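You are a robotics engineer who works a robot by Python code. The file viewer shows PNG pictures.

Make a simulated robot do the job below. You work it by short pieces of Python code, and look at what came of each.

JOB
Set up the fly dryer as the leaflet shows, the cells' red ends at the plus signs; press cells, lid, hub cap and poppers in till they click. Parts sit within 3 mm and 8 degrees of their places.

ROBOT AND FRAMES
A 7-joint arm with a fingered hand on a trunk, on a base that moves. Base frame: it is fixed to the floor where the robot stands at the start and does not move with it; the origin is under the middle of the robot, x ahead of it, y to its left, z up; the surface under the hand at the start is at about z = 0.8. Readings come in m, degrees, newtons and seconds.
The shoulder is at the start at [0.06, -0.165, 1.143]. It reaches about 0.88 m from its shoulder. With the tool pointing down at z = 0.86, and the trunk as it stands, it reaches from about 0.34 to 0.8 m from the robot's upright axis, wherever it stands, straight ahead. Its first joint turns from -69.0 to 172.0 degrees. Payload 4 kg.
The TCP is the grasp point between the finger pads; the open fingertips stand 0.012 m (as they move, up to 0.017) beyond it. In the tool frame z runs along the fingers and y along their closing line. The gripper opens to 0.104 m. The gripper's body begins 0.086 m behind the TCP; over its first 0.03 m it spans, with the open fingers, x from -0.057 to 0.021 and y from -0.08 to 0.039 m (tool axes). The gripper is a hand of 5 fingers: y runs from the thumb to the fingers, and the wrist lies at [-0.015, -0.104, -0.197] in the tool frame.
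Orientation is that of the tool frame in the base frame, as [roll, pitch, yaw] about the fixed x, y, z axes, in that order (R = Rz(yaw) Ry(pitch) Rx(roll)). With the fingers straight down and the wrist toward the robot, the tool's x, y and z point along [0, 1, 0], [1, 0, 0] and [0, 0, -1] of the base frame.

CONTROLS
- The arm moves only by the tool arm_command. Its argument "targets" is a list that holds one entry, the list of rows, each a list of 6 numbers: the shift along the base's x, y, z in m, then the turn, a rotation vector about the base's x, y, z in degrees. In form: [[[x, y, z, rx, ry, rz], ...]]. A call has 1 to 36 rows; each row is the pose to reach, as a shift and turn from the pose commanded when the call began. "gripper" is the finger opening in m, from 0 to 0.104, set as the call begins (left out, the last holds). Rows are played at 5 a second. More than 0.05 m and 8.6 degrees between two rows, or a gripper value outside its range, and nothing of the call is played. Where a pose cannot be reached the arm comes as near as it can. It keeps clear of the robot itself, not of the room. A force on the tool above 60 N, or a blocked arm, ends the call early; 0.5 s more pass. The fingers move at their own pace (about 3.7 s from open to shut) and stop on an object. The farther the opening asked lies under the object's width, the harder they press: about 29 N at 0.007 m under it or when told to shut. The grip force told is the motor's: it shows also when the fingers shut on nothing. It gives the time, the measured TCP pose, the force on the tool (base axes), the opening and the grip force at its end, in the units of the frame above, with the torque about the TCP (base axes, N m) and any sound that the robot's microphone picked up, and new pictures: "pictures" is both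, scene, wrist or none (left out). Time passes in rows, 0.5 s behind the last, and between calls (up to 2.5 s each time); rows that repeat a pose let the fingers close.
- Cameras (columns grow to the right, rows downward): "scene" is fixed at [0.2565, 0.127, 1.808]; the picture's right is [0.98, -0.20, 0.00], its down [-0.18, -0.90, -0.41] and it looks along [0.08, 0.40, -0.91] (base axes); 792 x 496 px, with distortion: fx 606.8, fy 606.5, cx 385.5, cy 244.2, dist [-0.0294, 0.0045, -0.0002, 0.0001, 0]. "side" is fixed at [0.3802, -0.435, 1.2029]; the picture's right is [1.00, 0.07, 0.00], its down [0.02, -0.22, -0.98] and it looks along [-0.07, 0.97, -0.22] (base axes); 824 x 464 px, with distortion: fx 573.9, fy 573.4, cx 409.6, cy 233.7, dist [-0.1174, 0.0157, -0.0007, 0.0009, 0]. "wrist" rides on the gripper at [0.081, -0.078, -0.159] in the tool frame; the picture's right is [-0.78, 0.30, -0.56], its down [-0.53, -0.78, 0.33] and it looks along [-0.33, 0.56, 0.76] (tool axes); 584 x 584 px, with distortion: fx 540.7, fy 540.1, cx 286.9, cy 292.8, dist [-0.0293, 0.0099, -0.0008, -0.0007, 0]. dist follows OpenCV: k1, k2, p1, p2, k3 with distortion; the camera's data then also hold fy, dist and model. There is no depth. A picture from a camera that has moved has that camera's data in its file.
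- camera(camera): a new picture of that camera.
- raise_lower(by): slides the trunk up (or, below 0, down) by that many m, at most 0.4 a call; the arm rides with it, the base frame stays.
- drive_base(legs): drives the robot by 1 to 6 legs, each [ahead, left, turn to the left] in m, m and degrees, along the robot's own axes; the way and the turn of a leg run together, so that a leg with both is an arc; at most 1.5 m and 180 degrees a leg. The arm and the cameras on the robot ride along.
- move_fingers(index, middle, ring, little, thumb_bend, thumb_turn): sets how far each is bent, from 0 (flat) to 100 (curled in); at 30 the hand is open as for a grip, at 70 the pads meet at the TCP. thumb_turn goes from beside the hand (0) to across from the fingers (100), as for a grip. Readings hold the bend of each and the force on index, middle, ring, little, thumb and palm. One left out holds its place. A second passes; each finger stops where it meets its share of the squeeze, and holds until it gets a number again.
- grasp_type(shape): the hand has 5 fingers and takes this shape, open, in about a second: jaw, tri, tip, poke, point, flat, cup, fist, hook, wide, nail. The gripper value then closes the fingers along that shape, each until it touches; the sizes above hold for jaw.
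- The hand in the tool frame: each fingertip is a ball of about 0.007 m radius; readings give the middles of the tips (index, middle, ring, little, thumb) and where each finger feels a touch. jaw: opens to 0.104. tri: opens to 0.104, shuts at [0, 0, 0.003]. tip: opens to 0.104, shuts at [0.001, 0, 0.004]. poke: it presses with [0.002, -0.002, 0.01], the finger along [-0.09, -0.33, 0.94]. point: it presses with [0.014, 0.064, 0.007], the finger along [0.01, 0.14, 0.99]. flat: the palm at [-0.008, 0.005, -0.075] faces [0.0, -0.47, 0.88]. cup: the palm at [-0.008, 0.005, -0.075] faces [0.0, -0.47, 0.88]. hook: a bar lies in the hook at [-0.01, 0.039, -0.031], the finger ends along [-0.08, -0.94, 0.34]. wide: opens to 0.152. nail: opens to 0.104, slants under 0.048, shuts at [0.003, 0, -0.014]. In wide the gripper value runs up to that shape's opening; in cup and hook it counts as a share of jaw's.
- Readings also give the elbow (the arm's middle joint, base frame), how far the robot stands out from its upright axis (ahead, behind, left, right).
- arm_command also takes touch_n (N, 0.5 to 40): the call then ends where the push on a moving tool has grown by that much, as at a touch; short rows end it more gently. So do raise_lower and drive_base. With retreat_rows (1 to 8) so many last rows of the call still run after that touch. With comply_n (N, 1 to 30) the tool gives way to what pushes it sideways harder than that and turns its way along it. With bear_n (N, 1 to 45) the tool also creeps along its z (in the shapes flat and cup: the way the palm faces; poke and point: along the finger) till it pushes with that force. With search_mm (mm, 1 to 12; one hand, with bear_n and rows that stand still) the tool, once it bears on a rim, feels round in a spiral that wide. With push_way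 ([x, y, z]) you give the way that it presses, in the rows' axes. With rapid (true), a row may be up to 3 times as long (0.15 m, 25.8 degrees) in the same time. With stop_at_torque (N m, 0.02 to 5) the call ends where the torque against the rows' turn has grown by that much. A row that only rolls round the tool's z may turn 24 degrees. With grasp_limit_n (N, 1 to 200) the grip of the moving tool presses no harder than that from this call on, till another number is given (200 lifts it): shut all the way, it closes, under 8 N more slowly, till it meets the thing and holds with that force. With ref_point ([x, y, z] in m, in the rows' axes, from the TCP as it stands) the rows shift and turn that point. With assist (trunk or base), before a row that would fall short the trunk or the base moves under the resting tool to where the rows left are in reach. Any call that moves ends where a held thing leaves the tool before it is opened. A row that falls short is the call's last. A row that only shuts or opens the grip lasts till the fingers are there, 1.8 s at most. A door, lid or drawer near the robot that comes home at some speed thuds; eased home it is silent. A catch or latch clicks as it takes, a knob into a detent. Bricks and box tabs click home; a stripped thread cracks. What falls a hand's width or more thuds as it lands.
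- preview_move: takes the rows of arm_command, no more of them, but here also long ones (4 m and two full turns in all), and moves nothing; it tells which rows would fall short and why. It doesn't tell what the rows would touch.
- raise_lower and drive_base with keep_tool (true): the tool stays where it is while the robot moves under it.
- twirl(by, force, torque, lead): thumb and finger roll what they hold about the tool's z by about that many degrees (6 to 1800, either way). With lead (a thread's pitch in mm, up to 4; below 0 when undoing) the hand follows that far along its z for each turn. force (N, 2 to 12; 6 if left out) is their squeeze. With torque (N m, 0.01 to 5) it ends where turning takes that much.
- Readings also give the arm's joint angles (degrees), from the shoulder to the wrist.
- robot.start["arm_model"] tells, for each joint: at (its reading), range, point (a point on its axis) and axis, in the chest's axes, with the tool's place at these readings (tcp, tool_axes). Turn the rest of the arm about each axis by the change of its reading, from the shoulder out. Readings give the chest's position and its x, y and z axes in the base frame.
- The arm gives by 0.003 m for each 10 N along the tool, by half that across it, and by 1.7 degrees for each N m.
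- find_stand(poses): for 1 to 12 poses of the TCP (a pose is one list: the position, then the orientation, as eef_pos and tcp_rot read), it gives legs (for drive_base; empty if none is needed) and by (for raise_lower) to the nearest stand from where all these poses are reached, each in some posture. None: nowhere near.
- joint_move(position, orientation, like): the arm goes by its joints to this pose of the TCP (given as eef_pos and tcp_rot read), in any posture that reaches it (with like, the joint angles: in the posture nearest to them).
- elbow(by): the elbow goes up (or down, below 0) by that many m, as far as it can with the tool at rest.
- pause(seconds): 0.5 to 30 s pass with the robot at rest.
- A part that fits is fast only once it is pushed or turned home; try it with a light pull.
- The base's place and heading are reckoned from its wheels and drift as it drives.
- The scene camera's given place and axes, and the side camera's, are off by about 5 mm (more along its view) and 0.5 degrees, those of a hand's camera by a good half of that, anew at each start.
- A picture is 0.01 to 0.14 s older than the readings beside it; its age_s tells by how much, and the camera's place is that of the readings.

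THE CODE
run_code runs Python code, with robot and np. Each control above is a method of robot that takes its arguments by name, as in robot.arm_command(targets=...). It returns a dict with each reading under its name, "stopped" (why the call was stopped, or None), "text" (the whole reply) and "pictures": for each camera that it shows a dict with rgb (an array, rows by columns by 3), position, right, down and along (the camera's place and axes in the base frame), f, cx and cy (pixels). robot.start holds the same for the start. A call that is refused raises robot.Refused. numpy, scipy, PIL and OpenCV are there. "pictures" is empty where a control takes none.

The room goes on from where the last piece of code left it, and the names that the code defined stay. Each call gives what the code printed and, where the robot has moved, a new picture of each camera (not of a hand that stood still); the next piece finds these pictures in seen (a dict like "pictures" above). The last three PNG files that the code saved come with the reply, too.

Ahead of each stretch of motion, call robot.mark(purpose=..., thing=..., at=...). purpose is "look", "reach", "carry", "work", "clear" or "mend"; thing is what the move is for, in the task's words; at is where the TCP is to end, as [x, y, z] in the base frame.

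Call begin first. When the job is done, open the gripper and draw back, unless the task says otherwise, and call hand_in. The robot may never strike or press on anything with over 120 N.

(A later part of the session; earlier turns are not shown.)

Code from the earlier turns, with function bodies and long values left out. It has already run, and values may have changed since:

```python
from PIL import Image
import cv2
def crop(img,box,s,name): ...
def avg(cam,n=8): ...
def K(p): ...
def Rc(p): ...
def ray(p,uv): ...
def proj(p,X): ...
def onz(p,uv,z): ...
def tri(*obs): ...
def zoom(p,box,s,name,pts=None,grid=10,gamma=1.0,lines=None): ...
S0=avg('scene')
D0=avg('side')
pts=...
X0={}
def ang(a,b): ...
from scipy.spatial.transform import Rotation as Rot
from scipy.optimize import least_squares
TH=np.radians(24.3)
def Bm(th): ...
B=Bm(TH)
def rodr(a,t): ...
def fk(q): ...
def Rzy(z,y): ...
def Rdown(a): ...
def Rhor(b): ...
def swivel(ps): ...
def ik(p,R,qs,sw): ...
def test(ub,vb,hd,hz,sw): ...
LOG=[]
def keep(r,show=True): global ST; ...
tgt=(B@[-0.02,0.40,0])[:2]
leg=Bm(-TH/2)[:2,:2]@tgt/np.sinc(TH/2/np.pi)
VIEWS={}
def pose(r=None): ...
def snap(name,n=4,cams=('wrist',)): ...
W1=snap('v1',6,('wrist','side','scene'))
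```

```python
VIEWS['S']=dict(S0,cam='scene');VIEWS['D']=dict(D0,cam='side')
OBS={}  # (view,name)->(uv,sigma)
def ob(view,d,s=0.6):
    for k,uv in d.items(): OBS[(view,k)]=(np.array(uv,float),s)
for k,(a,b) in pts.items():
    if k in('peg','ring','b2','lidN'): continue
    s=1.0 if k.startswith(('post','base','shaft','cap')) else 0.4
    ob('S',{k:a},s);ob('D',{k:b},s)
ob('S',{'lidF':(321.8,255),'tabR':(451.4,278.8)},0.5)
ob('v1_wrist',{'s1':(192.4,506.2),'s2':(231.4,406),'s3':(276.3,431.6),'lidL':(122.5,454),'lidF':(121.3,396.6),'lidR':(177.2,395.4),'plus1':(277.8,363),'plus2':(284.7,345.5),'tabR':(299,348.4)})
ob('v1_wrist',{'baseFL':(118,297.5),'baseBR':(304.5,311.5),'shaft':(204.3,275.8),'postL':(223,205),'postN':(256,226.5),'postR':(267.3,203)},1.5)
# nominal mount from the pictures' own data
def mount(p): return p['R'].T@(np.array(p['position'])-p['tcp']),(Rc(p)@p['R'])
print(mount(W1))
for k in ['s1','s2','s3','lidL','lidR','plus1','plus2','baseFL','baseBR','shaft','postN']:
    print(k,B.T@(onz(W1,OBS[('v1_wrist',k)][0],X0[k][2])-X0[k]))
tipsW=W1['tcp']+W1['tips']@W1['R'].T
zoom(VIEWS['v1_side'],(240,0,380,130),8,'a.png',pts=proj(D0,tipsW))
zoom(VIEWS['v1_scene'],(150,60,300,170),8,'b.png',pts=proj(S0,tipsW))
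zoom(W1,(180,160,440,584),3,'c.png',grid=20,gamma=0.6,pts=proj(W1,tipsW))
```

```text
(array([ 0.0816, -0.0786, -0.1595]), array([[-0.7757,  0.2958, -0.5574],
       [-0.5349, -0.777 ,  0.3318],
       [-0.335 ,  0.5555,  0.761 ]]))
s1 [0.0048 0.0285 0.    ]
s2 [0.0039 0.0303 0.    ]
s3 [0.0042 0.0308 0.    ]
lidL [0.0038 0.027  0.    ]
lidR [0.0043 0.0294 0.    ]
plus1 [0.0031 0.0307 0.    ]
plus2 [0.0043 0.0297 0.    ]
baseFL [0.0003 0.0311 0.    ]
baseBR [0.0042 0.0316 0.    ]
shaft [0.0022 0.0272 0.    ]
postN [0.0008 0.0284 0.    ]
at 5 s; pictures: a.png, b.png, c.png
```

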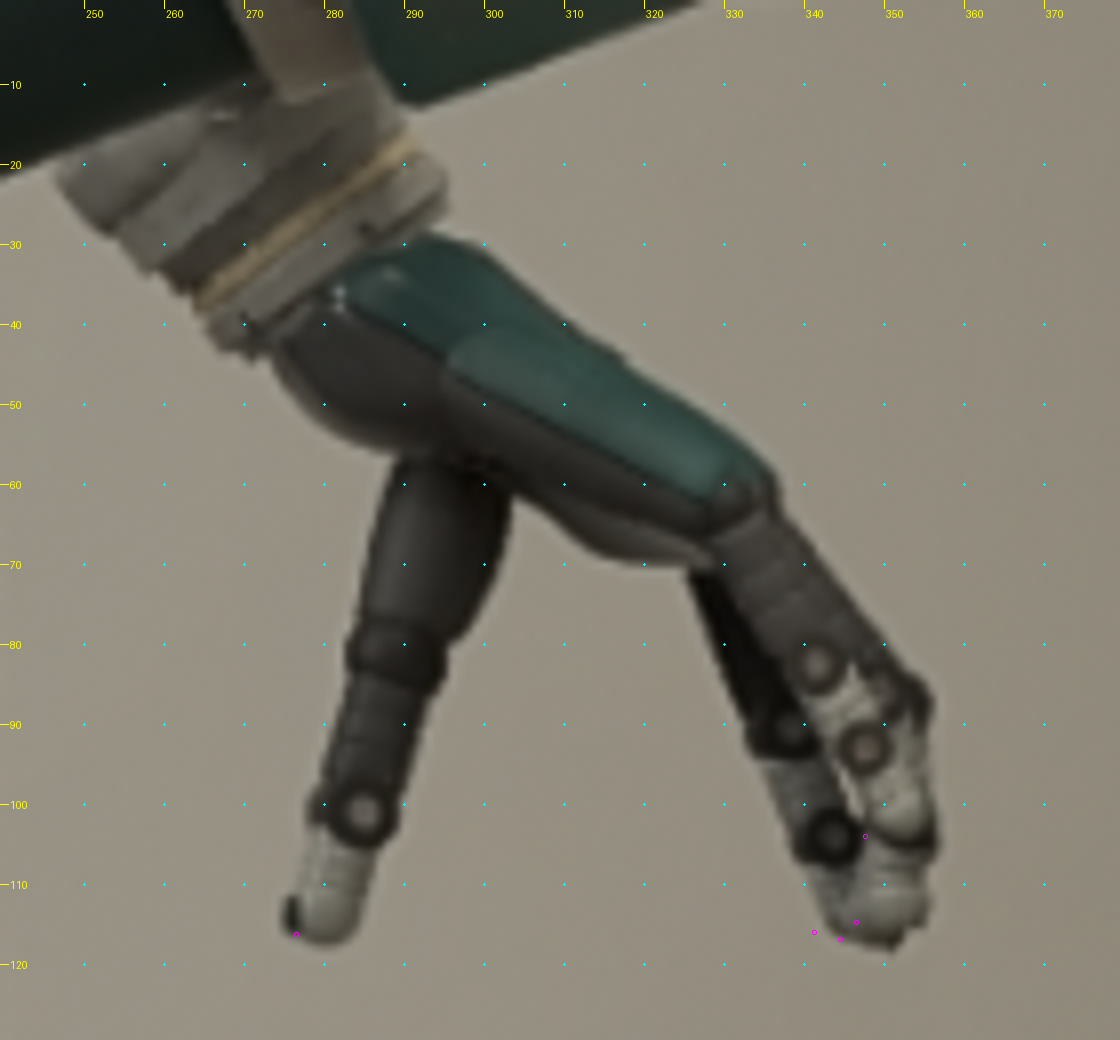

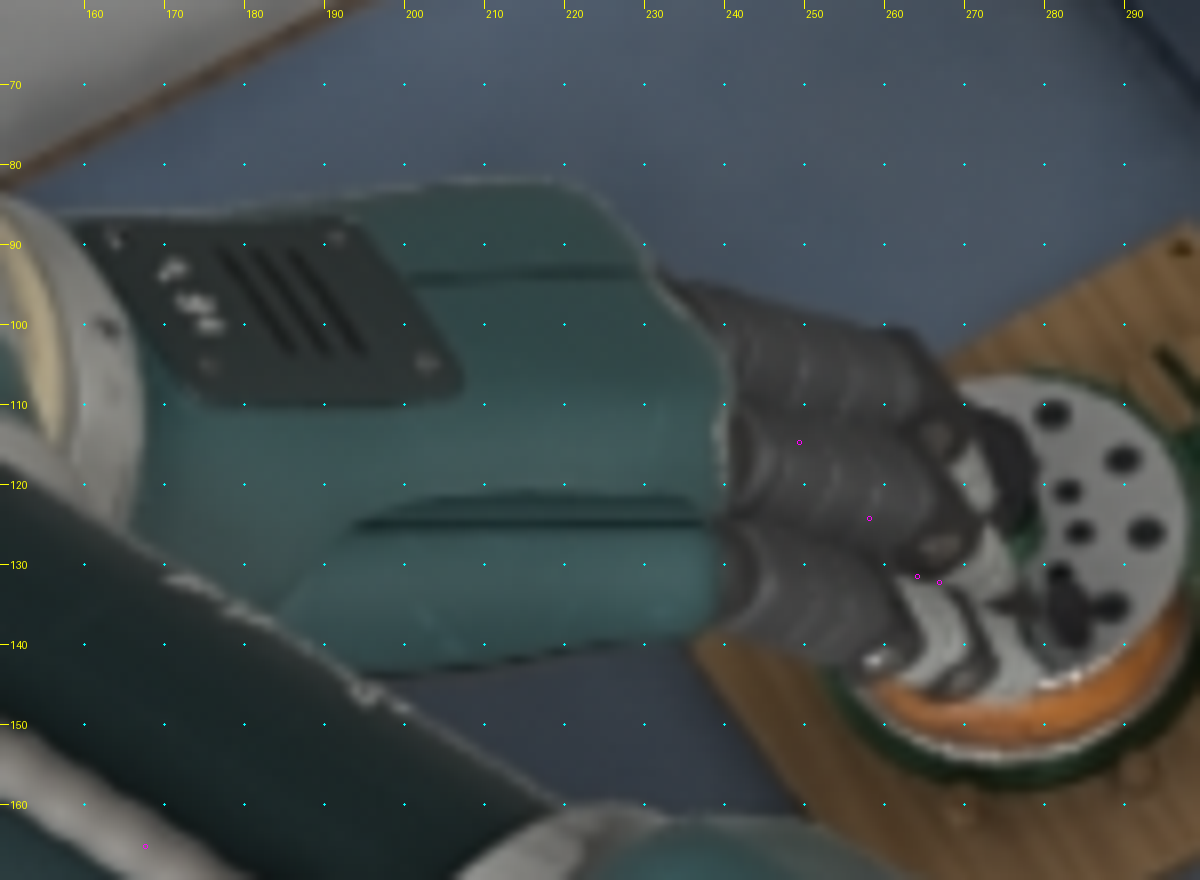

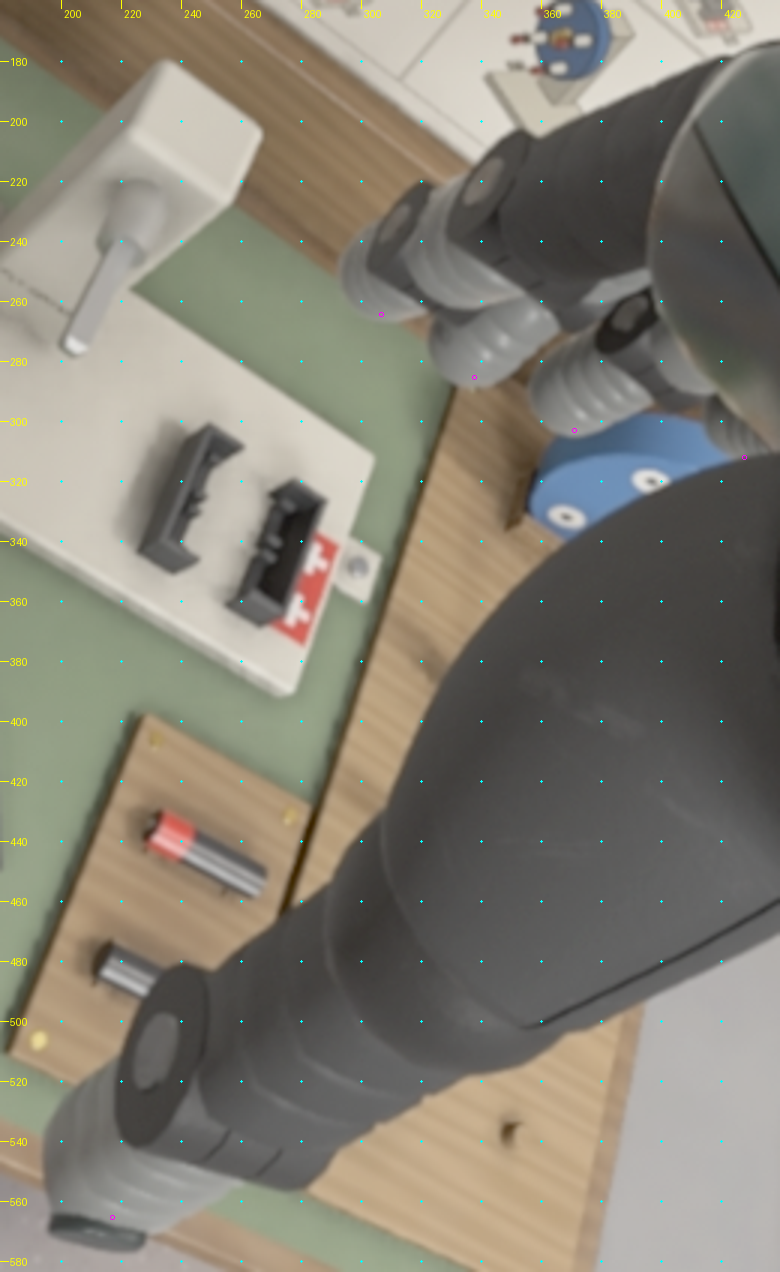

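```python
from scipy.sparse import lil_matrix
# everything from here on in bench-aligned axes (u,v,z) of the robot's own frame: Xb = B.T @ X
M0t,M0R=mount(W1);M0R=Rot.from_matrix(M0R).as_matrix()
TOBS=[] # (view, tool point, uv, sigma)
for i,uv in [(0,(309.8,249.7)),(1,(338.6,272.2)),(2,(372.5,289.1)),(4,(217.5,546))]: TOBS.append(('v1_wrist',W1['tips'][i],np.array(uv),1.5))
TOBS.append(('v1_side',W1['tips'][4],np.array((280.3,113.4)),0.6))
TOBS.append(('v1_side',W1['tips'][3],np.array((351.7,101)),0.8))
CAL={'w':np.zeros(6),'scene':np.zeros(6),'side':np.zeros(6),'views':{}}
XP={k:B.T@v+[0.004,0.03,0] for k,v in X0.items()}
def rv(x): return cv2.Rodrigues(np.array(x,float))[0]
def toolpose(p):  # bench axes
    if p['cam']=='wrist':
        R=Rot.from_matrix(Rc(p).T@M0R).as_matrix()
    else: R=p['R']
    return B.T@p['tcp'],B.T@R
_c={}
def campose(name,cal=None):
    cal=cal or CAL;p=VIEWS[name]
    if p['cam']=='wrist':
        if 'tp' not in p: p['tp']=toolpose(p)
        t,R=p['tp'];d=cal['views'].get(name,np.zeros(6));t=t+d[:3];R=rv(d[3:])@R
        return t+R@(M0t+cal['w'][:3]),rv(cal['w'][3:])@M0R@R.T
    d=cal[p['cam']]
    if p['cam'] not in _c:
        q=VIEWS['S' if p['cam']=='scene' else 'D'];_c[p['cam']]=(B.T@q['position'],Rot.from_matrix(Rc(q)@B).as_matrix())
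    c,R=_c[p['cam']]
    return c+d[:3],R@rv(d[3:])
def pcam(p,c):
    x=c[:,0]/c[:,2];y=c[:,1]/c[:,2];r=x*x+y*y;k1,k2,p1,p2,k3=p['dist'];g=1+k1*r+k2*r*r
    return np.c_[p['f']*(x*g+2*p1*x*y+p2*(r+2*x*x))+p['cx'],p['fy']*(y*g+p1*(r+2*y*y)+2*p2*x*y)+p['cy']]
def cam(name):
    c,R=campose(name);return dict(VIEWS[name],position=c,right=R[0],down=R[1],along=R[2])
def toolcam(name):
    R=rv(CAL['w'][3:])@M0R;return dict(VIEWS[name],position=M0t+CAL['w'][:3],right=R[0],down=R[1],along=R[2])
EXTRA=[]
def BA(show=True,sp=0.0004,sr=0.08):
    global CAL
    from collections import Counter
    cnt=Counter(k for (_,k) in OBS);names=[k for k in cnt if cnt[k]>1]
    for k in names:
        if k not in XP: XP[k]=tri(*[(cam(v),o[0]) for (v,kk),o in OBS.items() if kk==k])[0]
    vs=sorted({v for (v,k) in OBS if k in names}|{t[0] for t in TOBS});wv=[v for v in vs if VIEWS[v]['cam']=='wrist']
    idx={k:i for i,k in enumerate(names)}
    G={v:[(idx[k],o[0],o[1],k) for (vv,k),o in OBS.items() if vv==v and k in idx] for v in vs}
    G={v:(np.array([g[0] for g in L]),np.array([g[1] for g in L]),np.array([g[2] for g in L]),[g[3] for g in L]) for v,L in G.items() if L}
    TP=[toolpose(VIEWS[t[0]]) for t in TOBS]
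    def unp(x):
        cal={'w':x[:6],'scene':x[6:12],'side':x[12:18],'views':{v:x[21+6*i:27+6*i] for i,v in enumerate(wv)}};return cal,x[21+6*len(wv):].reshape(-1,3)
    def f(x,rep=False):
        cal,X=unp(x);res=[]
        for v,(ii,uv,s,nm) in G.items():
            c,R=campose(v,cal);e=pcam(VIEWS[v],(X[ii]-c)@R.T)-uv;res.append((e/s[:,None]).ravel())
            if rep: print(v,'rms %.2f'%np.sqrt((e**2).mean()),[(n,np.round(ee,1).tolist()) for n,ee,ss in zip(nm,e,s) if np.abs(ee).max()>2*ss], np.round(cal['views'][v]*[1e3,1e3,1e3,57.3,57.3,57.3],2) if v in wv else '')
        for (v,tp,uv,s),(t,Rt) in zip(TOBS,TP):
            if VIEWS[v]['cam']=='wrist': cc=(rv(cal['w'][3:])@M0R)@(tp-M0t-cal['w'][:3])
            else: c,R=campose(v,cal);cc=R@(t+Rt@tp-c)
            e=pcam(VIEWS[v],cc[None])[0]-uv;res.append(e/s)
            if rep: print(' tip',v,np.round(e,1),end=';')
        res.append(x[:3]/0.003);res.append(x[3:6]/np.radians(0.35))
        od=x[18:21]
        for j,nm in ((6,'scene'),(12,'side')):
            c0=_c[nm][0];sh=np.array([od[0]-od[2]*(c0[1]-0.4),od[1]+od[2]*c0[0],0])
            res.append((x[j:j+3]-sh)/0.006);res.append((x[j+3:j+6]+[0,0,od[2]])/np.radians(0.5))
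        res.append(od/[0.03,0.03,0.03])
        for v in wv: res.append(cal['views'][v]/([sp]*3+[np.radians(sr)]*3))
        for g in EXTRA: res.append(np.atleast_1d(g(lambda k:X[idx[k]])))
        return np.concatenate(res)
    campose('S');campose('D')
    x0=np.r_[CAL['w'],CAL['scene'],CAL['side'],0,0,0,np.ravel([CAL['views'].get(v,np.zeros(6)) for v in wv]),np.ravel([XP[k] for k in names])]
    s=least_squares(f,x0,loss='soft_l1',f_scale=2,x_scale=0.001)
    CAL,X=unp(s.x)
    for k in names: XP[k]=X[idx[k]].copy()
    sd=np.sqrt(np.diag(np.linalg.inv(s.jac.T@s.jac)));SD=unp(sd)[1]
    if show:
        f(s.x,True);m=np.array([1e3,1e3,1e3,57.3,57.3,57.3]);print('\nw',CAL['w']*m,'+-',sd[:6]*m,'\nscene',CAL['scene']*m,'\nside',CAL['side']*m,'od',s.x[18:21])
        for k in (names if show is True else show): print(k,XP[k],np.round(SD[idx[k]]*1e3,1))
EXTRA.append(lambda g:np.array([g(k)[2]-g('s1')[2] for k in('s2','s3','s4','b1','b3')])/0.0003)
EXTRA.append(lambda g:np.r_[(g('w1')-g('w3'))[:2],(g('w2')-g('w4'))[:2]]/0.0005)
BA()
```

```text
D rms 0.15 [] 
S rms 0.15 [] 
v1_wrist rms 0.30 [] [ 0.03 -0.01  0.1  -0.01 -0.01  0.  ]
 tip v1_wrist [-1.7  0.7]; tip v1_wrist [ 0.5 -0.4]; tip v1_wrist [-0.4  0.7]; tip v1_wrist [ 0.7 -0.2]; tip v1_side [-0.2 -0.1]; tip v1_side [ 0.5 -0.3];
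w [-1.9634 -4.5109  2.2529  0.1417 -0.1315  0.2513] +- [1.0009 0.8155 1.0058 0.2425 0.2209 0.2574] 
scene [ 2.1772 17.5695 -3.0038  0.0072  0.2059 -0.5928] 
side [ 4.9046 12.8912 -1.7859  0.1953 -0.0752 -0.5378] od [-0.0025  0.0129  0.0091]
s1 [0.3755 0.3254 0.8082] [1.5 2.5 3. ]
s2 [0.489  0.3269 0.8082] [1.8 2.5 3. ]
s3 [0.4897 0.2626 0.8082] [1.9 2.8 3. ]
s4 [0.3758 0.2611 0.8082] [1.7 2.9 3. ]
b1 [0.3764 0.2407 0.8082] [1.8 2.9 3. ]
b3 [0.7208 0.091  0.8081] [3.6 3.9 3.1]
washer [0.419  0.2041 0.8232] [2.  3.1 3.1]
lidL [0.3917 0.4124 0.8015] [1.4 2.2 3. ]
lidR [0.4707 0.3872 0.8012] [1.6 2.3 3.1]
plus1 [0.5649 0.294  0.8129] [2.2 2.7 3.1]
plus2 [0.59   0.2939 0.8129] [2.3 2.7 3.1]
baseFL [0.5301 0.4941 0.8098] [2.2 2.5 3.6]
baseBR [0.6511 0.2827 0.8107] [2.9 3.1 3.6]
shaft [0.5381 0.4499 0.9254] [2.  2.1 2.8]
postN [0.6066 0.4313 0.9461] [2.4 2.2 2.7]
postR [0.6402 0.431  0.9462] [2.6 2.3 2.8]
postL [0.6044 0.4698 0.9454] [2.4 2.2 2.7]
p1 [0.5035 0.1997 0.8815] [2.2 3.2 2.7]
p2 [0.573  0.2004 0.8817] [2.4 3.3 2.7]
p3 [0.5047 0.1304 0.8807] [2.4 3.6 2.7]
p4 [0.5741 0.1312 0.8813] [2.7 3.6 2.7]
cap [0.6182 0.1306 0.8264] [3.2 3.9 3.6]
w1 [0.6663 0.1945 0.8898] [2.9 3.4 2.7]
w2 [0.6668 0.1405 0.89  ] [3.  3.6 2.7]
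w3 [0.6663 0.1946 0.836 ] [2.9 3.3 3. ]
w4 [0.6668 0.1405 0.8361] [3.  3.6 3. ]
wc [0.6672 0.1671 0.8631] [3.  3.5 2.9]
lidF [0.4408 0.4401 0.8019] [1.6 2.2 3.4]
tabR [0.6027 0.2697 0.8056] [2.5 2.9 3.7]
at 5 s; pictures: none, as the robot has not moved
```

```python
from scipy.interpolate import PchipInterpolator
from scipy.ndimage import gaussian_filter1d
def bpose(r=None):
    p,R=pose(r);return B.T@p,B.T@R
CMD=list(bpose())
def path(wps,start=None,vs=0.04,ws=7.8,smooth=0.7,nmin=2):
    p0,R0=start or CMD;Ps=[np.array(p0,float)];Rs=[R0]
    for w in wps:
        Ps.append(np.array(w[0],float));Rs.append(Rs[-1] if len(w)<2 or w[1] is None else w[1])
    dp=[];dq=[];n=40
    for i in range(1,len(Ps)):
        r=Rot.from_matrix(Rs[i]@Rs[i-1].T).as_rotvec();v=wps[i-1][2] if len(wps[i-1])>2 else vs
        L=max(np.linalg.norm(Ps[i]-Ps[i-1])/v,np.degrees(np.linalg.norm(r))/ws,0.05);t=np.linspace(0,1,int(L*n)+2)[(i>1):]
        dp.append(Ps[i-1]+t[:,None]*(Ps[i]-Ps[i-1]));dq.append((Rot.from_rotvec(t[:,None]*r)*Rot.from_matrix(Rs[i-1])).as_quat())
    dp=np.vstack(dp);dq=np.vstack(dq)
    for i in range(1,len(dq)):
        if dq[i]@dq[i-1]<0: dq[i]*=-1
    A=np.c_[dp,dq]
    if len(wps)>1 and smooth:
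        m=len(A)-1;E=np.vstack([2*A[0]-A[:0:-1],A,2*A[-1]-A[-2::-1]]);A=gaussian_filter1d(E,min(smooth*n,m/4.5),axis=0)[m:2*m+1]
    L=(len(A)-1)/n;N=max(nmin,int(np.ceil(L+1.4)) if L>1 else nmin)
    w=np.minimum(1,np.minimum(np.arange(N)+1,N-np.arange(N))*0.43);s=np.cumsum(w)/w.sum()*(len(A)-1)
    Q=np.array([np.interp(s,np.arange(len(A)),A[:,j]) for j in range(7)]).T
    out=[(q[:3],Rot.from_quat(q[3:]).as_matrix()) for q in Q];out[-1]=(Ps[-1],Rs[-1]);return out
def rows(ps,start=None):
    p0,R0=start or CMD
    return [[float(x) for x in np.r_[B@(p-p0),B@Rot.from_matrix(R@R0.T).as_rotvec(degrees=True)]] for p,R in ps]
STD=('t','eef_pos','tcp_rot','contact_force','torque','finger_gap','grasp_force','shape','bend','finger forces','fingertips','joint angles','elbow','trunk travel left (down, up)','robot x, y, heading','stands out','chest position','chest axes')
def rep(r=None,tips=False):
    r=r or ST;p,R=bpose(r)
    print('t',r['t'],'p',p,'dev mm',np.round((p-CMD[0])*1e3,1),'deg',np.round(Rot.from_matrix(R@CMD[1].T).as_rotvec(degrees=True),2),'F',np.round(B.T@r['contact_force'],1),'T',np.round(B.T@r['torque'],2))
    print('   gap',r['finger_gap'],'grip',r['grasp_force'],r['shape'],'ff',r['finger forces'],'q',r['joint angles'],'elb',np.round(B.T@r['elbow'],2),'base',r['robot x, y, heading'],r['chest position'][2])
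    if tips: print('   bend',r['bend'],'tips',r['fingertips'])
    for l in r['text'].split('\n'):
        if l.split(':')[0] not in STD: print('   >>',l)
def play(ps,quiet=False,tips=False,**kw):
    global CMD
    for i in range(0,len(ps),36):
        c=ps[i:i+36];r=keep(robot.arm_command(targets=[rows(c)],**kw),False)
        CMD=[np.array(c[-1][0]),np.array(c[-1][1])]
        if not quiet or r['stopped']: rep(tips=tips)
        if r['stopped'] or 'bear_n' in kw or 'comply_n' in kw: CMD=list(bpose())
        if r['stopped']: print('STOPPED',r['stopped']);break
    return r
def go(wps,vs=0.04,ws=7.8,hold=0,smooth=0.7,nmin=2,**kw):
    ps=path(wps,vs=vs,ws=ws,smooth=smooth,nmin=nmin);return play(ps+[ps[-1]]*hold,**kw)
def pre(wps):
    ps=path(wps);ps=ps if len(ps)<=36 else ps[::-2][::-1]
    r=robot.preview_move(targets=[rows(ps)]);print(len(ps),r['text']);return r
pre([([0.415,0.34,0.95],Rdown(0.7)),([0.405,0.294,0.82],)])
keep(robot.grasp_type(shape='tip'),False);rep(tips=True)
go([([0.415,0.34,0.95],Rdown(0.7))],gripper=0.034,tips=True)
```

```text
12 every row is in reach
fingertips at the last pose, as now bent (base frame): [[0.297, 0.464, 0.819], [0.305, 0.449, 0.818], [0.312, 0.434, 0.822], [0.317, 0.419, 0.841], [0.194, 0.409, 0.82]]
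t 6.3 p [0.3528 0.4694 1.1901] dev mm [-0.8  0.   1.9] deg [0. 0. 0.] F [ 0.5 -0.2 -0.1] T [ 0.01 -0.05 -0.04]
   gap 0.1033 grip 0.0 tip ff [0.1, 0.1, 0.0, 0.1, 0.0, 0.1] q [110.3, 18.6, -82.0, 128.2, 79.0, -101.6, 107.4] elb [0.34 0.15 1.39] base [-0.1888, 0.3556, 24.9] 1.2681
   bend [31.0, 90.0, 92.0, 92.0, 30.0, 97.0] tips [[-0.0003, 0.058, 0.0025], [-0.0093, -0.0039, -0.0416], [-0.0253, -0.0082, -0.0497], [-0.0361, -0.0089, -0.0558], [0.0002, -0.059, 0.0018]]
t 9.2 p [0.4127 0.3409 0.9514] dev mm [-2.3  0.9  1.4] deg [-0.1 -0.2 -0.1] F [-0.   0.4 -0.1] T [-0.02 -0.    0.02]
   gap 0.0332 grip 0.0 tip ff [0.0, 0.1, 0.0, 0.0, 0.0, 0.0] q [87.7, 42.5, -113.1, 131.8, 33.6, -78.1, 102.0] elb [0.3  0.02 1.25] base [-0.1888, 0.3556, 24.9] 1.267
   bend [56.0, 93.0, 95.0, 96.0, 57.0, 100.0] tips [[0.0001, 0.0246, 0.0039], [-0.0089, -0.0043, -0.0472], [-0.025, -0.0069, -0.0554], [-0.0364, -0.0074, -0.0623], [-0.0002, -0.0245, 0.0029]]
   >> joints allow a turn about the tool's z of: [80.0, -60.0]
at 9 s; pictures: scene, wrist, side
```

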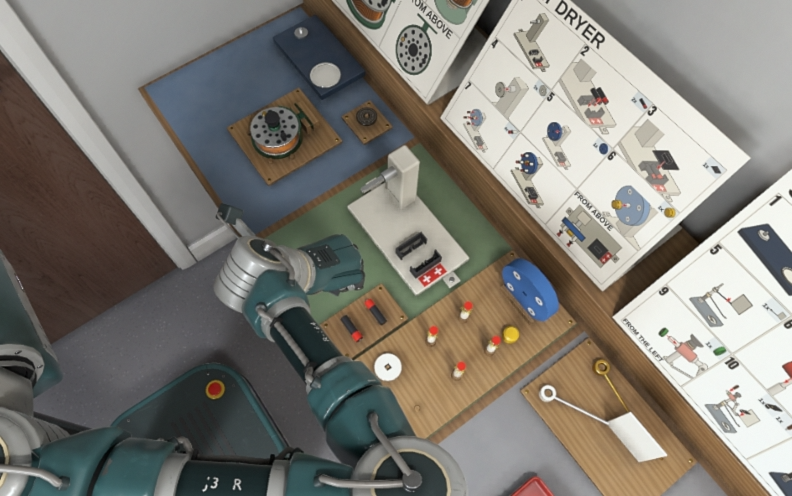

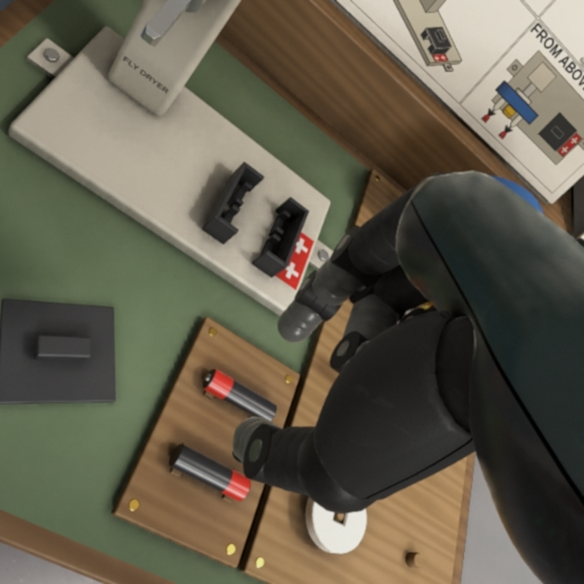

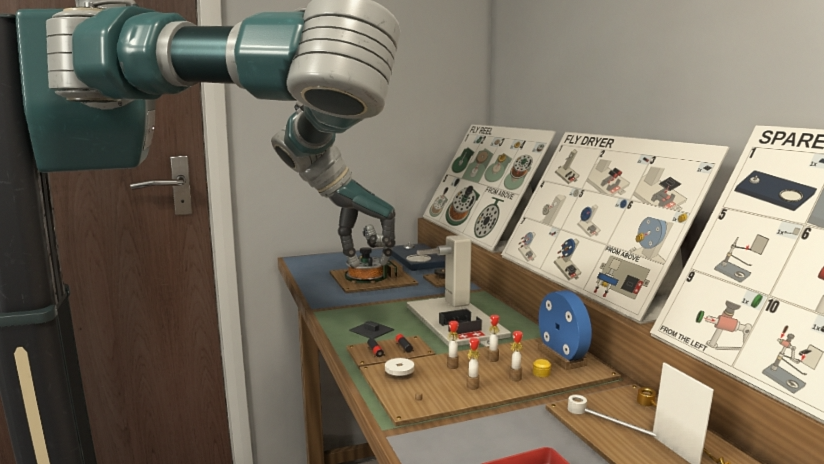

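```python
W2=snap('v2',8,('wrist','side','scene'))
c=cam('v2_wrist');pp=proj(c,list(XP.values()))
zoom(W2,(195,150,345,325),7,'a.png',gamma=0.5,pts=pp)
zoom(W2,(0,0,240,150),5.5,'b.png',gamma=0.9,pts=pp)
zoom(W2,(0,290,380,584),3.8,'c.png',grid=20,gamma=0.7,pts=np.vstack([pp,proj(toolcam('v2_wrist'),W2['tips'])]))
```

```text
at 9 s; pictures: a.png, b.png, c.png
```

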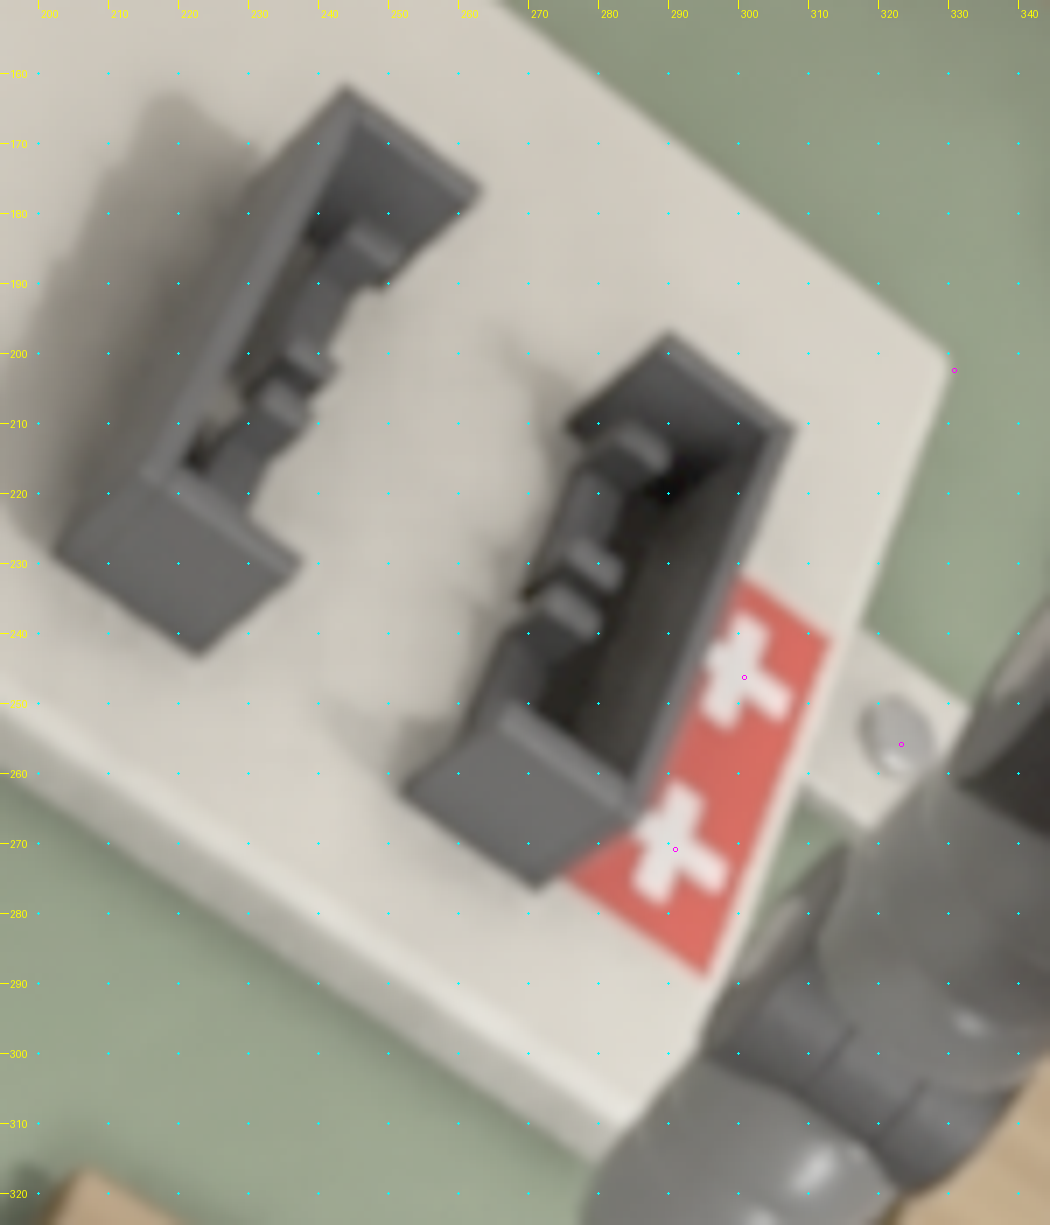

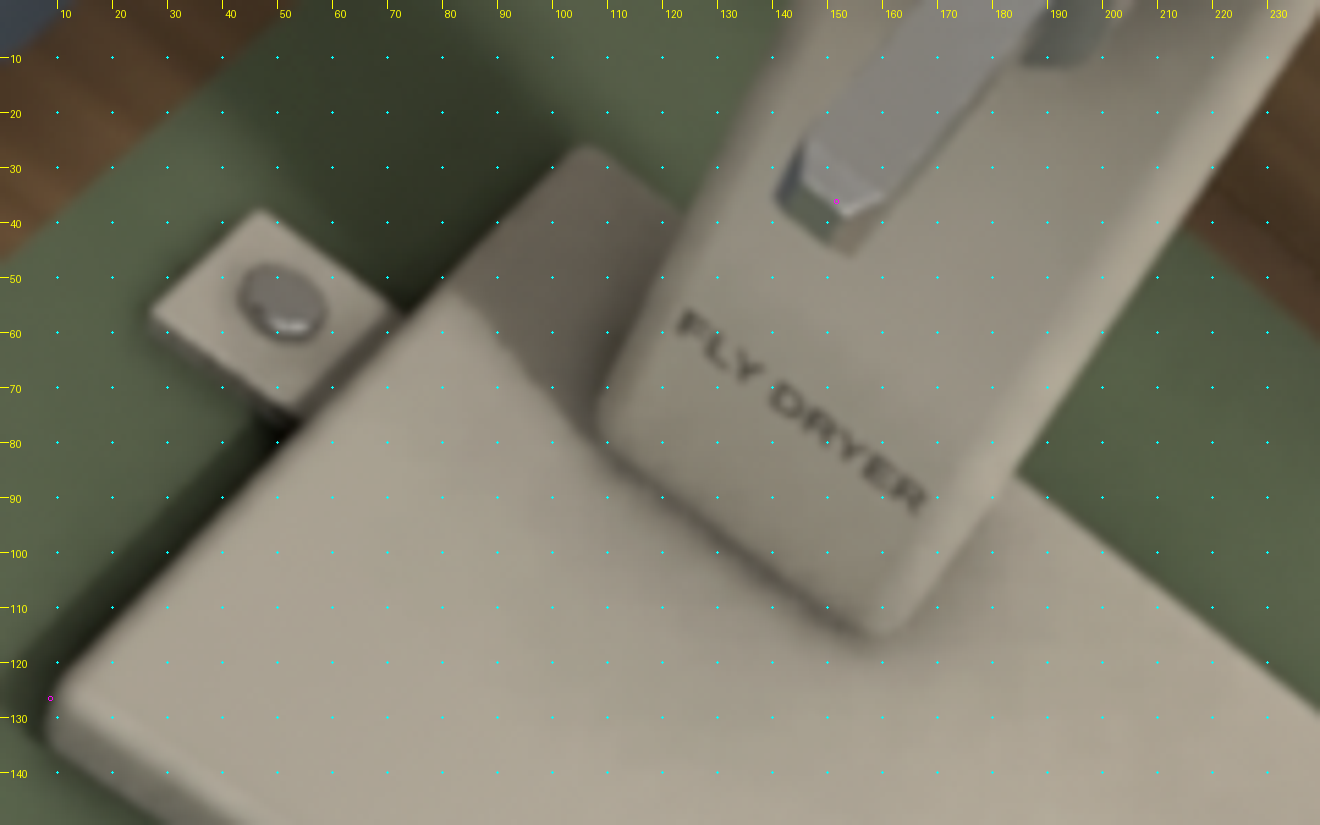

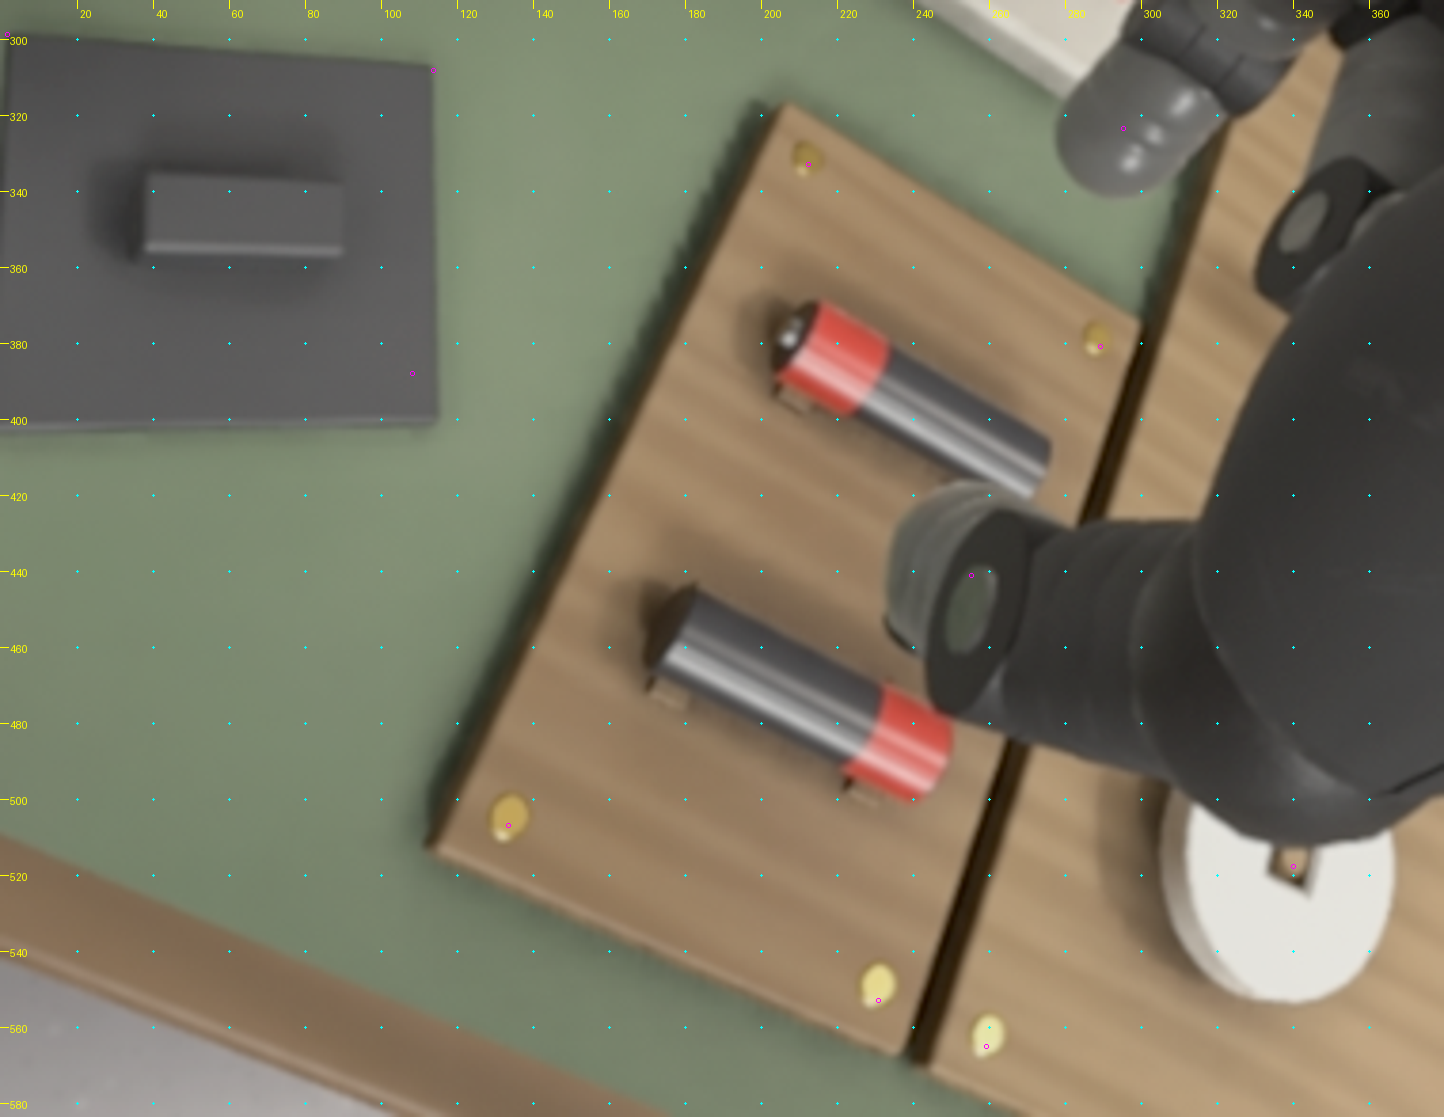

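```python
ob('v2_wrist',{'s1':(133.4,504.6),'s2':(212,331.4),'s3':(288.2,378.8),'s4':(230.7,549),'b1':(259.6,562.1),'lidF':(1.3,298.3),'lidR':(113.7,306.8),'plus1':(290.4,270),'plus2':(300.1,245.4),'tabR':(322.6,254.8),'tabL':(51,54.6)},0.6)
ob('v1_wrist',{'tabL':(136.5,244.2)})
ob('v2_wrist',{'shaft':(149.5,37),'washer':(339.5,515.5)},2)
# holder top corners: F front(-u) B back(+u), L (+v) R (-v)
ob('v2_wrist',{'hBL':(243.8,161.3),'hBR':(308.5,210.5),'hFL':(213.7,217),'hFR':(286,267.3),'hBLi':(263.8,176.4),'hBRi':(290,196.4),'hFLi':(238,229.6),'hFLb':(201.8,228.8),'hFRb':(271,277),'hFLib':(223,243.8),'hFRib':(251.2,263)},0.8)
ob('v1_wrist',{'hBL':(249,300.3),'hBR':(288.7,326.3),'hBLi':(261.4,308.3),'hBRi':(277.5,318.7),'hFLi':(246.4,345.8),'hFLb':(224.8,343.4),'hFRb':(266.5,369),'hFLib':(237.5,351.4),'hFRib':(254.2,361.3)},0.7)
ob('S',{'hBL':(421,231),'hBR':(441.4,256.6),'hFRb':(415,278),'hFLib':(401.2,259.8),'hBRi':(435,248.5)},0.7)
ob('D',{'hFL':(438.5,312.5),'hBL':(466.8,308.6),'hBR':(481.4,319),'hFLib':(442.3,325.3)},0.7)
TOBS.append(('v2_wrist',W2['tips'][0],np.array((295.3,323.6)),1.5))
TOBS.append(('v2_wrist',W2['tips'][4],np.array((254,439.5)),2.5))
zoom(VIEWS['v2_side'],(320,200,420,280),10,'a.png',gamma=0.6,pts=proj(cam('D'),bpose()[0]+W2['tips']@bpose()[1].T))
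BA()
c=cam('v2_wrist')
for z in (0.822,0.825):
  print(z,[onz(c,uv,z) for uv in [(247.5,185),(238.5,201),(235,207),(286,213.5),(279,230),(276,237)]])
```

```text
D rms 0.14 [] 
S rms 0.16 [] 
v1_wrist rms 0.25 [] [ 0.06  0.02  0.1  -0.01 -0.03  0.03]
v2_wrist rms 0.16 [] [-0.1  -0.02  0.07  0.    0.   -0.03]
 tip v1_wrist [-1.8  1. ]; tip v1_wrist [ 0.3 -0.1]; tip v1_wrist [-0.6  1. ]; tip v1_wrist [ 0.7 -1.1]; tip v1_side [-0.3 -0.3]; tip v1_side [ 0.2 -0.4]; tip v2_wrist [-0.2 -0.1]; tip v2_wrist [1.2 0.9];
w [-2.2243 -5.1639  1.7866 -0.007  -0.0639  0.2375] +- [0.6662 0.6047 0.8094 0.1524 0.1479 0.2139] 
scene [ 5.4277 17.021  -2.9696 -0.0078  0.1538 -0.8416] 
side [ 9.7578 11.107  -2.9511  0.1483 -0.0569 -0.8076] od [-0.0013  0.0108  0.0132]
s1 [0.3766 0.3258 0.8074] [0.8 1.  1.8]
s2 [0.4902 0.3276 0.8074] [1.1 1.  1.8]
s3 [0.4912 0.2635 0.8074] [1.2 1.2 1.8]
s4 [0.3775 0.2616 0.8073] [0.9 1.3 1.8]
b1 [0.378  0.2407 0.8074] [0.9 1.4 1.8]
b3 [0.7231 0.0926 0.8073] [2.4 2.  1.8]
washer [0.4206 0.2044 0.8225] [1.2 1.5 1.9]
lidL [0.3925 0.413  0.8007] [1.  1.  1.9]
lidR [0.4718 0.3879 0.8006] [1.1 0.9 1.9]
plus1 [0.5661 0.2948 0.8123] [1.4 1.1 1.8]
plus2 [0.5913 0.2949 0.8123] [1.5 1.2 1.8]
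baseFL [0.5307 0.4952 0.8093] [1.9 1.6 2.7]
baseBR [0.6524 0.2839 0.8103] [2.2 1.8 2.5]
shaft [0.5388 0.4509 0.9245] [1.6 1.  1.8]
postN [0.6073 0.4323 0.9459] [1.9 1.5 2. ]
postR [0.641  0.4321 0.9461] [2.  1.6 2.1]
postL [0.6051 0.4708 0.9453] [1.9 1.5 2.1]
p1 [0.5053 0.2005 0.8808] [1.4 1.6 1.7]
p2 [0.5748 0.2015 0.881 ] [1.6 1.7 1.7]
p3 [0.5068 0.1311 0.8799] [1.6 1.8 1.8]
p4 [0.5763 0.1322 0.8805] [1.7 1.9 1.8]
cap [0.6204 0.1318 0.8256] [2.4 2.4 2.7]
w1 [0.6681 0.1959 0.8892] [1.9 1.7 1.7]
w2 [0.6689 0.1418 0.8893] [2.  1.9 1.7]
w3 [0.6681 0.196  0.8353] [1.9 1.7 1.9]
w4 [0.6689 0.1418 0.8354] [2.  1.9 1.9]
wc [0.6692 0.1685 0.8624] [2.  1.8 1.8]
lidF [0.4415 0.4409 0.8006] [1.1 0.9 2.3]
tabR [0.604  0.2707 0.8053] [1.7 1.3 2.1]
tabL [0.6004 0.5088 0.8046] [1.9 1.1 2.3]
hBL [0.6061 0.3675 0.831 ] [1.7 1.1 1.9]
hBR [0.6063 0.3075 0.832 ] [1.6 1.2 1.9]
hFL [0.5494 0.3669 0.8306] [1.6 1.  2. ]
hBLi [0.6045 0.35   0.8331] [3.  1.4 3.4]
hBRi [0.6058 0.3255 0.8323] [1.9 1.2 2.2]
hFLi [0.5512 0.3491 0.8327] [2.8 1.4 3.8]
hFLb [0.5507 0.3664 0.8108] [2.8 1.3 4. ]
hFRb [0.5504 0.3065 0.8124] [1.7 1.2 2.4]
hFLib [0.5499 0.3487 0.8122] [1.4 1.  2. ]
hFRib [0.551  0.3242 0.8114] [3.2 1.9 4.7]
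0.822 [array([0.5986, 0.3551, 0.822 ]), array([0.5811, 0.3554, 0.822 ]), array([0.5746, 0.3556, 0.822 ]), array([0.5995, 0.3193, 0.822 ]), array([0.5822, 0.319 , 0.822 ]), array([0.5751, 0.3189, 0.822 ])]
0.825 [array([0.5958, 0.3558, 0.825 ]), array([0.5784, 0.3561, 0.825 ]), array([0.5721, 0.3563, 0.825 ]), array([0.5967, 0.3203, 0.825 ]), array([0.5795, 0.3201, 0.825 ]), array([0.5725, 0.32  , 0.825 ])]
at 9 s; pictures: a.png
```

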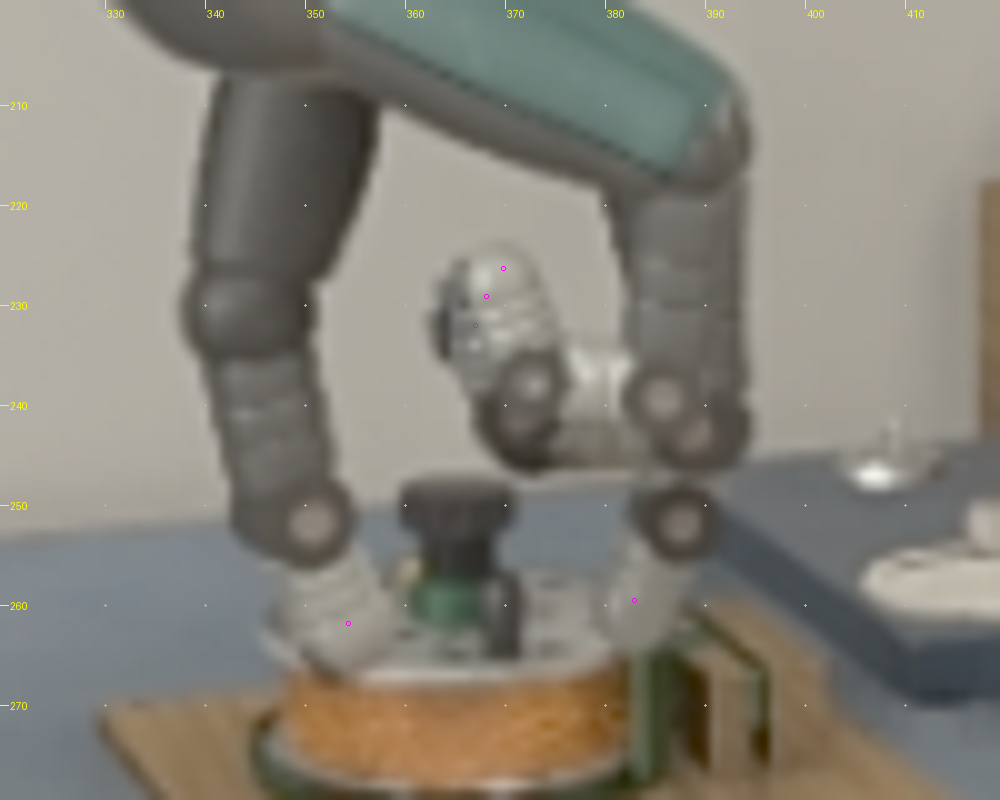

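```python
TOBS.append(('v2_side',W2['tips'][4],np.array((354.3,261.6)),0.7))
def rebase(deg):
    global B,TH,CMD
    Bn=Bm(np.radians(deg));D=Bn.T@B;B=Bn;TH=np.radians(deg)
    for k in XP: XP[k]=D@XP[k]
    for v in VIEWS.values(): v.pop('tp',None)
    _c.clear();CMD=list(bpose())
rebase(25.15)
EXTRA.append(lambda g:np.array([g(k)[2]-g('hBR')[2] for k in('hBL','hFL','hBLi','hBRi','hFLi')]+[g(k)[2]-g('plus1')[2] for k in('hFLb','hFRb','hFLib','hFRib','plus2')])/0.0004)
EXTRA.append(lambda g:(g('s1')[2]-0.808)/0.002)
BA(show=['s1','s2','s3','s4','tabL','tabR','hBL','hBR','hFL','hFLb','hFRb','plus1','plus2'])
def circ(c,ax,r,n=40):
    ax=np.array(ax,float);ax/=np.linalg.norm(ax);a=np.cross(ax,[0.3,0.5,0.8]);a/=np.linalg.norm(a);b=np.cross(ax,a);t=np.linspace(0,2*np.pi,n+1)
    return np.array(c)+r*(np.cos(t)[:,None]*a+np.sin(t)[:,None]*b)
def cyl(c,a,b,r):
    a=np.array(a,float);b=np.array(b,float);ax=(b-a)/np.linalg.norm(b-a);w=np.array(c['position'])-a;w-=ax*(w@ax);d=np.linalg.norm(w);w/=d;n=np.cross(ax,w);k=min(r/d,1)
    L=[circ(a,ax,r),circ(b,ax,r)]+[np.array([a,b])+r*(k*w+s*np.sqrt(1-k*k)*n) for s in(1,-1)]
    return [proj(c,l) for l in L]
def multi(items,name):
    ims=[]
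    for it in items:
        zoom(it[0],it[1],it[2],'_t.png',**(it[3] if len(it)>3 else {}));ims.append(Image.open('_t.png').copy())
    import os;os.remove('_t.png')
    W=sum(i.width for i in ims);H=max(i.height for i in ims);o=Image.new('RGB',(W,H));x=0
    for i in ims:o.paste(i,(x,0));x+=i.width
    o.save(name)
cs=cam('S');cd=cam('D');c=cam('v2_wrist')
print([onz(cs,a,0.815) for a in [(343.3,317),(359.3,339.5),(367,300),(383.7,322.5)]])
print([onz(c,a,0.815) for a in [(176.5,455),(243.5,489.5),(210,379),(270.5,413)]])
```

```text
D rms 0.17 [] 
S rms 0.17 [] 
v1_wrist rms 0.25 [] [ 0.08  0.    0.1  -0.02 -0.03  0.04]
v2_wrist rms 0.18 [] [-0.16  0.    0.06  0.01  0.01 -0.03]
 tip v1_wrist [-1.8  1. ]; tip v1_wrist [ 0.4 -0.1]; tip v1_wrist [-0.6  0.9]; tip v1_wrist [ 0.7 -1.2]; tip v1_side [-0.2 -0.3]; tip v1_side [ 0.3 -0.4]; tip v2_wrist [-0.2 -0.1]; tip v2_wrist [1.2 0.9]; tip v2_side [-0.3  0.1];
w [-2.2059 -5.0884  1.663   0.0223 -0.0418  0.2252] +- [0.6432 0.595  0.762  0.1478 0.1451 0.212 ] 
scene [ 5.6757 17.4627 -3.4101 -0.004   0.1357 -0.8149] 
side [ 9.7224 11.8069 -3.1732  0.131  -0.0664 -0.7973] od [-0.001   0.0115  0.0129]
s1 [0.3811 0.3204 0.8077] [0.7 0.9 1. ]
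s2 [0.4947 0.3205 0.8077] [0.9 0.9 1.1]
s3 [0.4946 0.2564 0.8077] [0.9 1.  1.1]
s4 [0.3811 0.2562 0.8076] [0.8 1.  1.1]
tabL [0.6077 0.4998 0.8047] [1.8 1.1 2.2]
tabR [0.6075 0.2619 0.8054] [1.4 1.2 1.6]
hBL [0.6107 0.3586 0.8317] [1.2 1.  1.2]
hBR [0.6106 0.2986 0.8318] [1.2 1.1 1.2]
hFL [0.5539 0.3589 0.8317] [1.1 1.  1.2]
hFLb [0.5547 0.3586 0.8125] [1.1 1.  1.2]
hFRb [0.5545 0.2984 0.8125] [1.1 1.  1.2]
plus1 [0.57   0.2865 0.8125] [1.  1.  1.1]
plus2 [0.5951 0.2863 0.8126] [1.1 1.  1.1]
[array([0.4127, 0.3118, 0.815 ]), array([0.4126, 0.2639, 0.815 ]), array([0.4628, 0.3134, 0.815 ]), array([0.4628, 0.2642, 0.815 ])]
[array([0.4127, 0.3117, 0.815 ]), array([0.4125, 0.2648, 0.815 ]), array([0.4623, 0.3113, 0.815 ]), array([0.4631, 0.2645, 0.815 ])]
at 9 s; pictures: none, as the robot has not moved
```

```python
def sync():
    global CMD;CMD=list(bpose())
sync()
robot.mark(purpose='reach',thing='first cell',at=(B@[0.4127,0.2885,0.820]).tolist())
go([([0.4127,0.2885,0.87],Rdown(0)),([0.4127,0.2885,0.838],)],vs=0.035,tips=True)
W3=snap('v3',6,('wrist','side'))
c=cam('v3_wrist')
L=cyl(c,[0.4127,0.3125,0.815],[0.4127,0.2645,0.815],0.007)+cyl(c,[0.4628,0.3125,0.815],[0.4628,0.2645,0.815],0.007)
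zoom(W3,(120,200,420,520),4,'a.png',grid=20,gamma=0.7,lines=L,pts=np.vstack([proj(c,list(XP.values())),proj(toolcam('v3_wrist'),W3['tips'])]))
zoom(W3,(180,0,440,210),5,'b.png',grid=20,gamma=0.6,pts=proj(c,list(XP.values())))
```

```text
t 10.9 p [0.4127 0.289  0.8385] dev mm [-0.   0.5  0.5] deg [-0.    0.3   0.25] F [-0.1  0.8  0.3] T [-0.   -0.01  0.04]
   gap 0.0332 grip 0.1 tip ff [0.0, 0.0, 0.0, 0.0, 0.0, 0.1] q [75.1, 46.8, -120.9, 122.2, 14.8, -66.3, 104.6] elb [ 0.28 -0.    1.2 ] base [-0.1888, 0.3556, 24.9] 1.2674
   bend [56.0, 93.0, 95.0, 96.0, 57.0, 100.0] tips [[0.0001, 0.0246, 0.0039], [-0.0089, -0.0043, -0.0472], [-0.025, -0.0069, -0.0554], [-0.0364, -0.0074, -0.0623], [-0.0002, -0.0245, 0.0029]]
   >> joints allow a turn about the tool's z of: [100.0, -60.0]
at 11 s; pictures: scene, wrist, side, a.png, b.png
```

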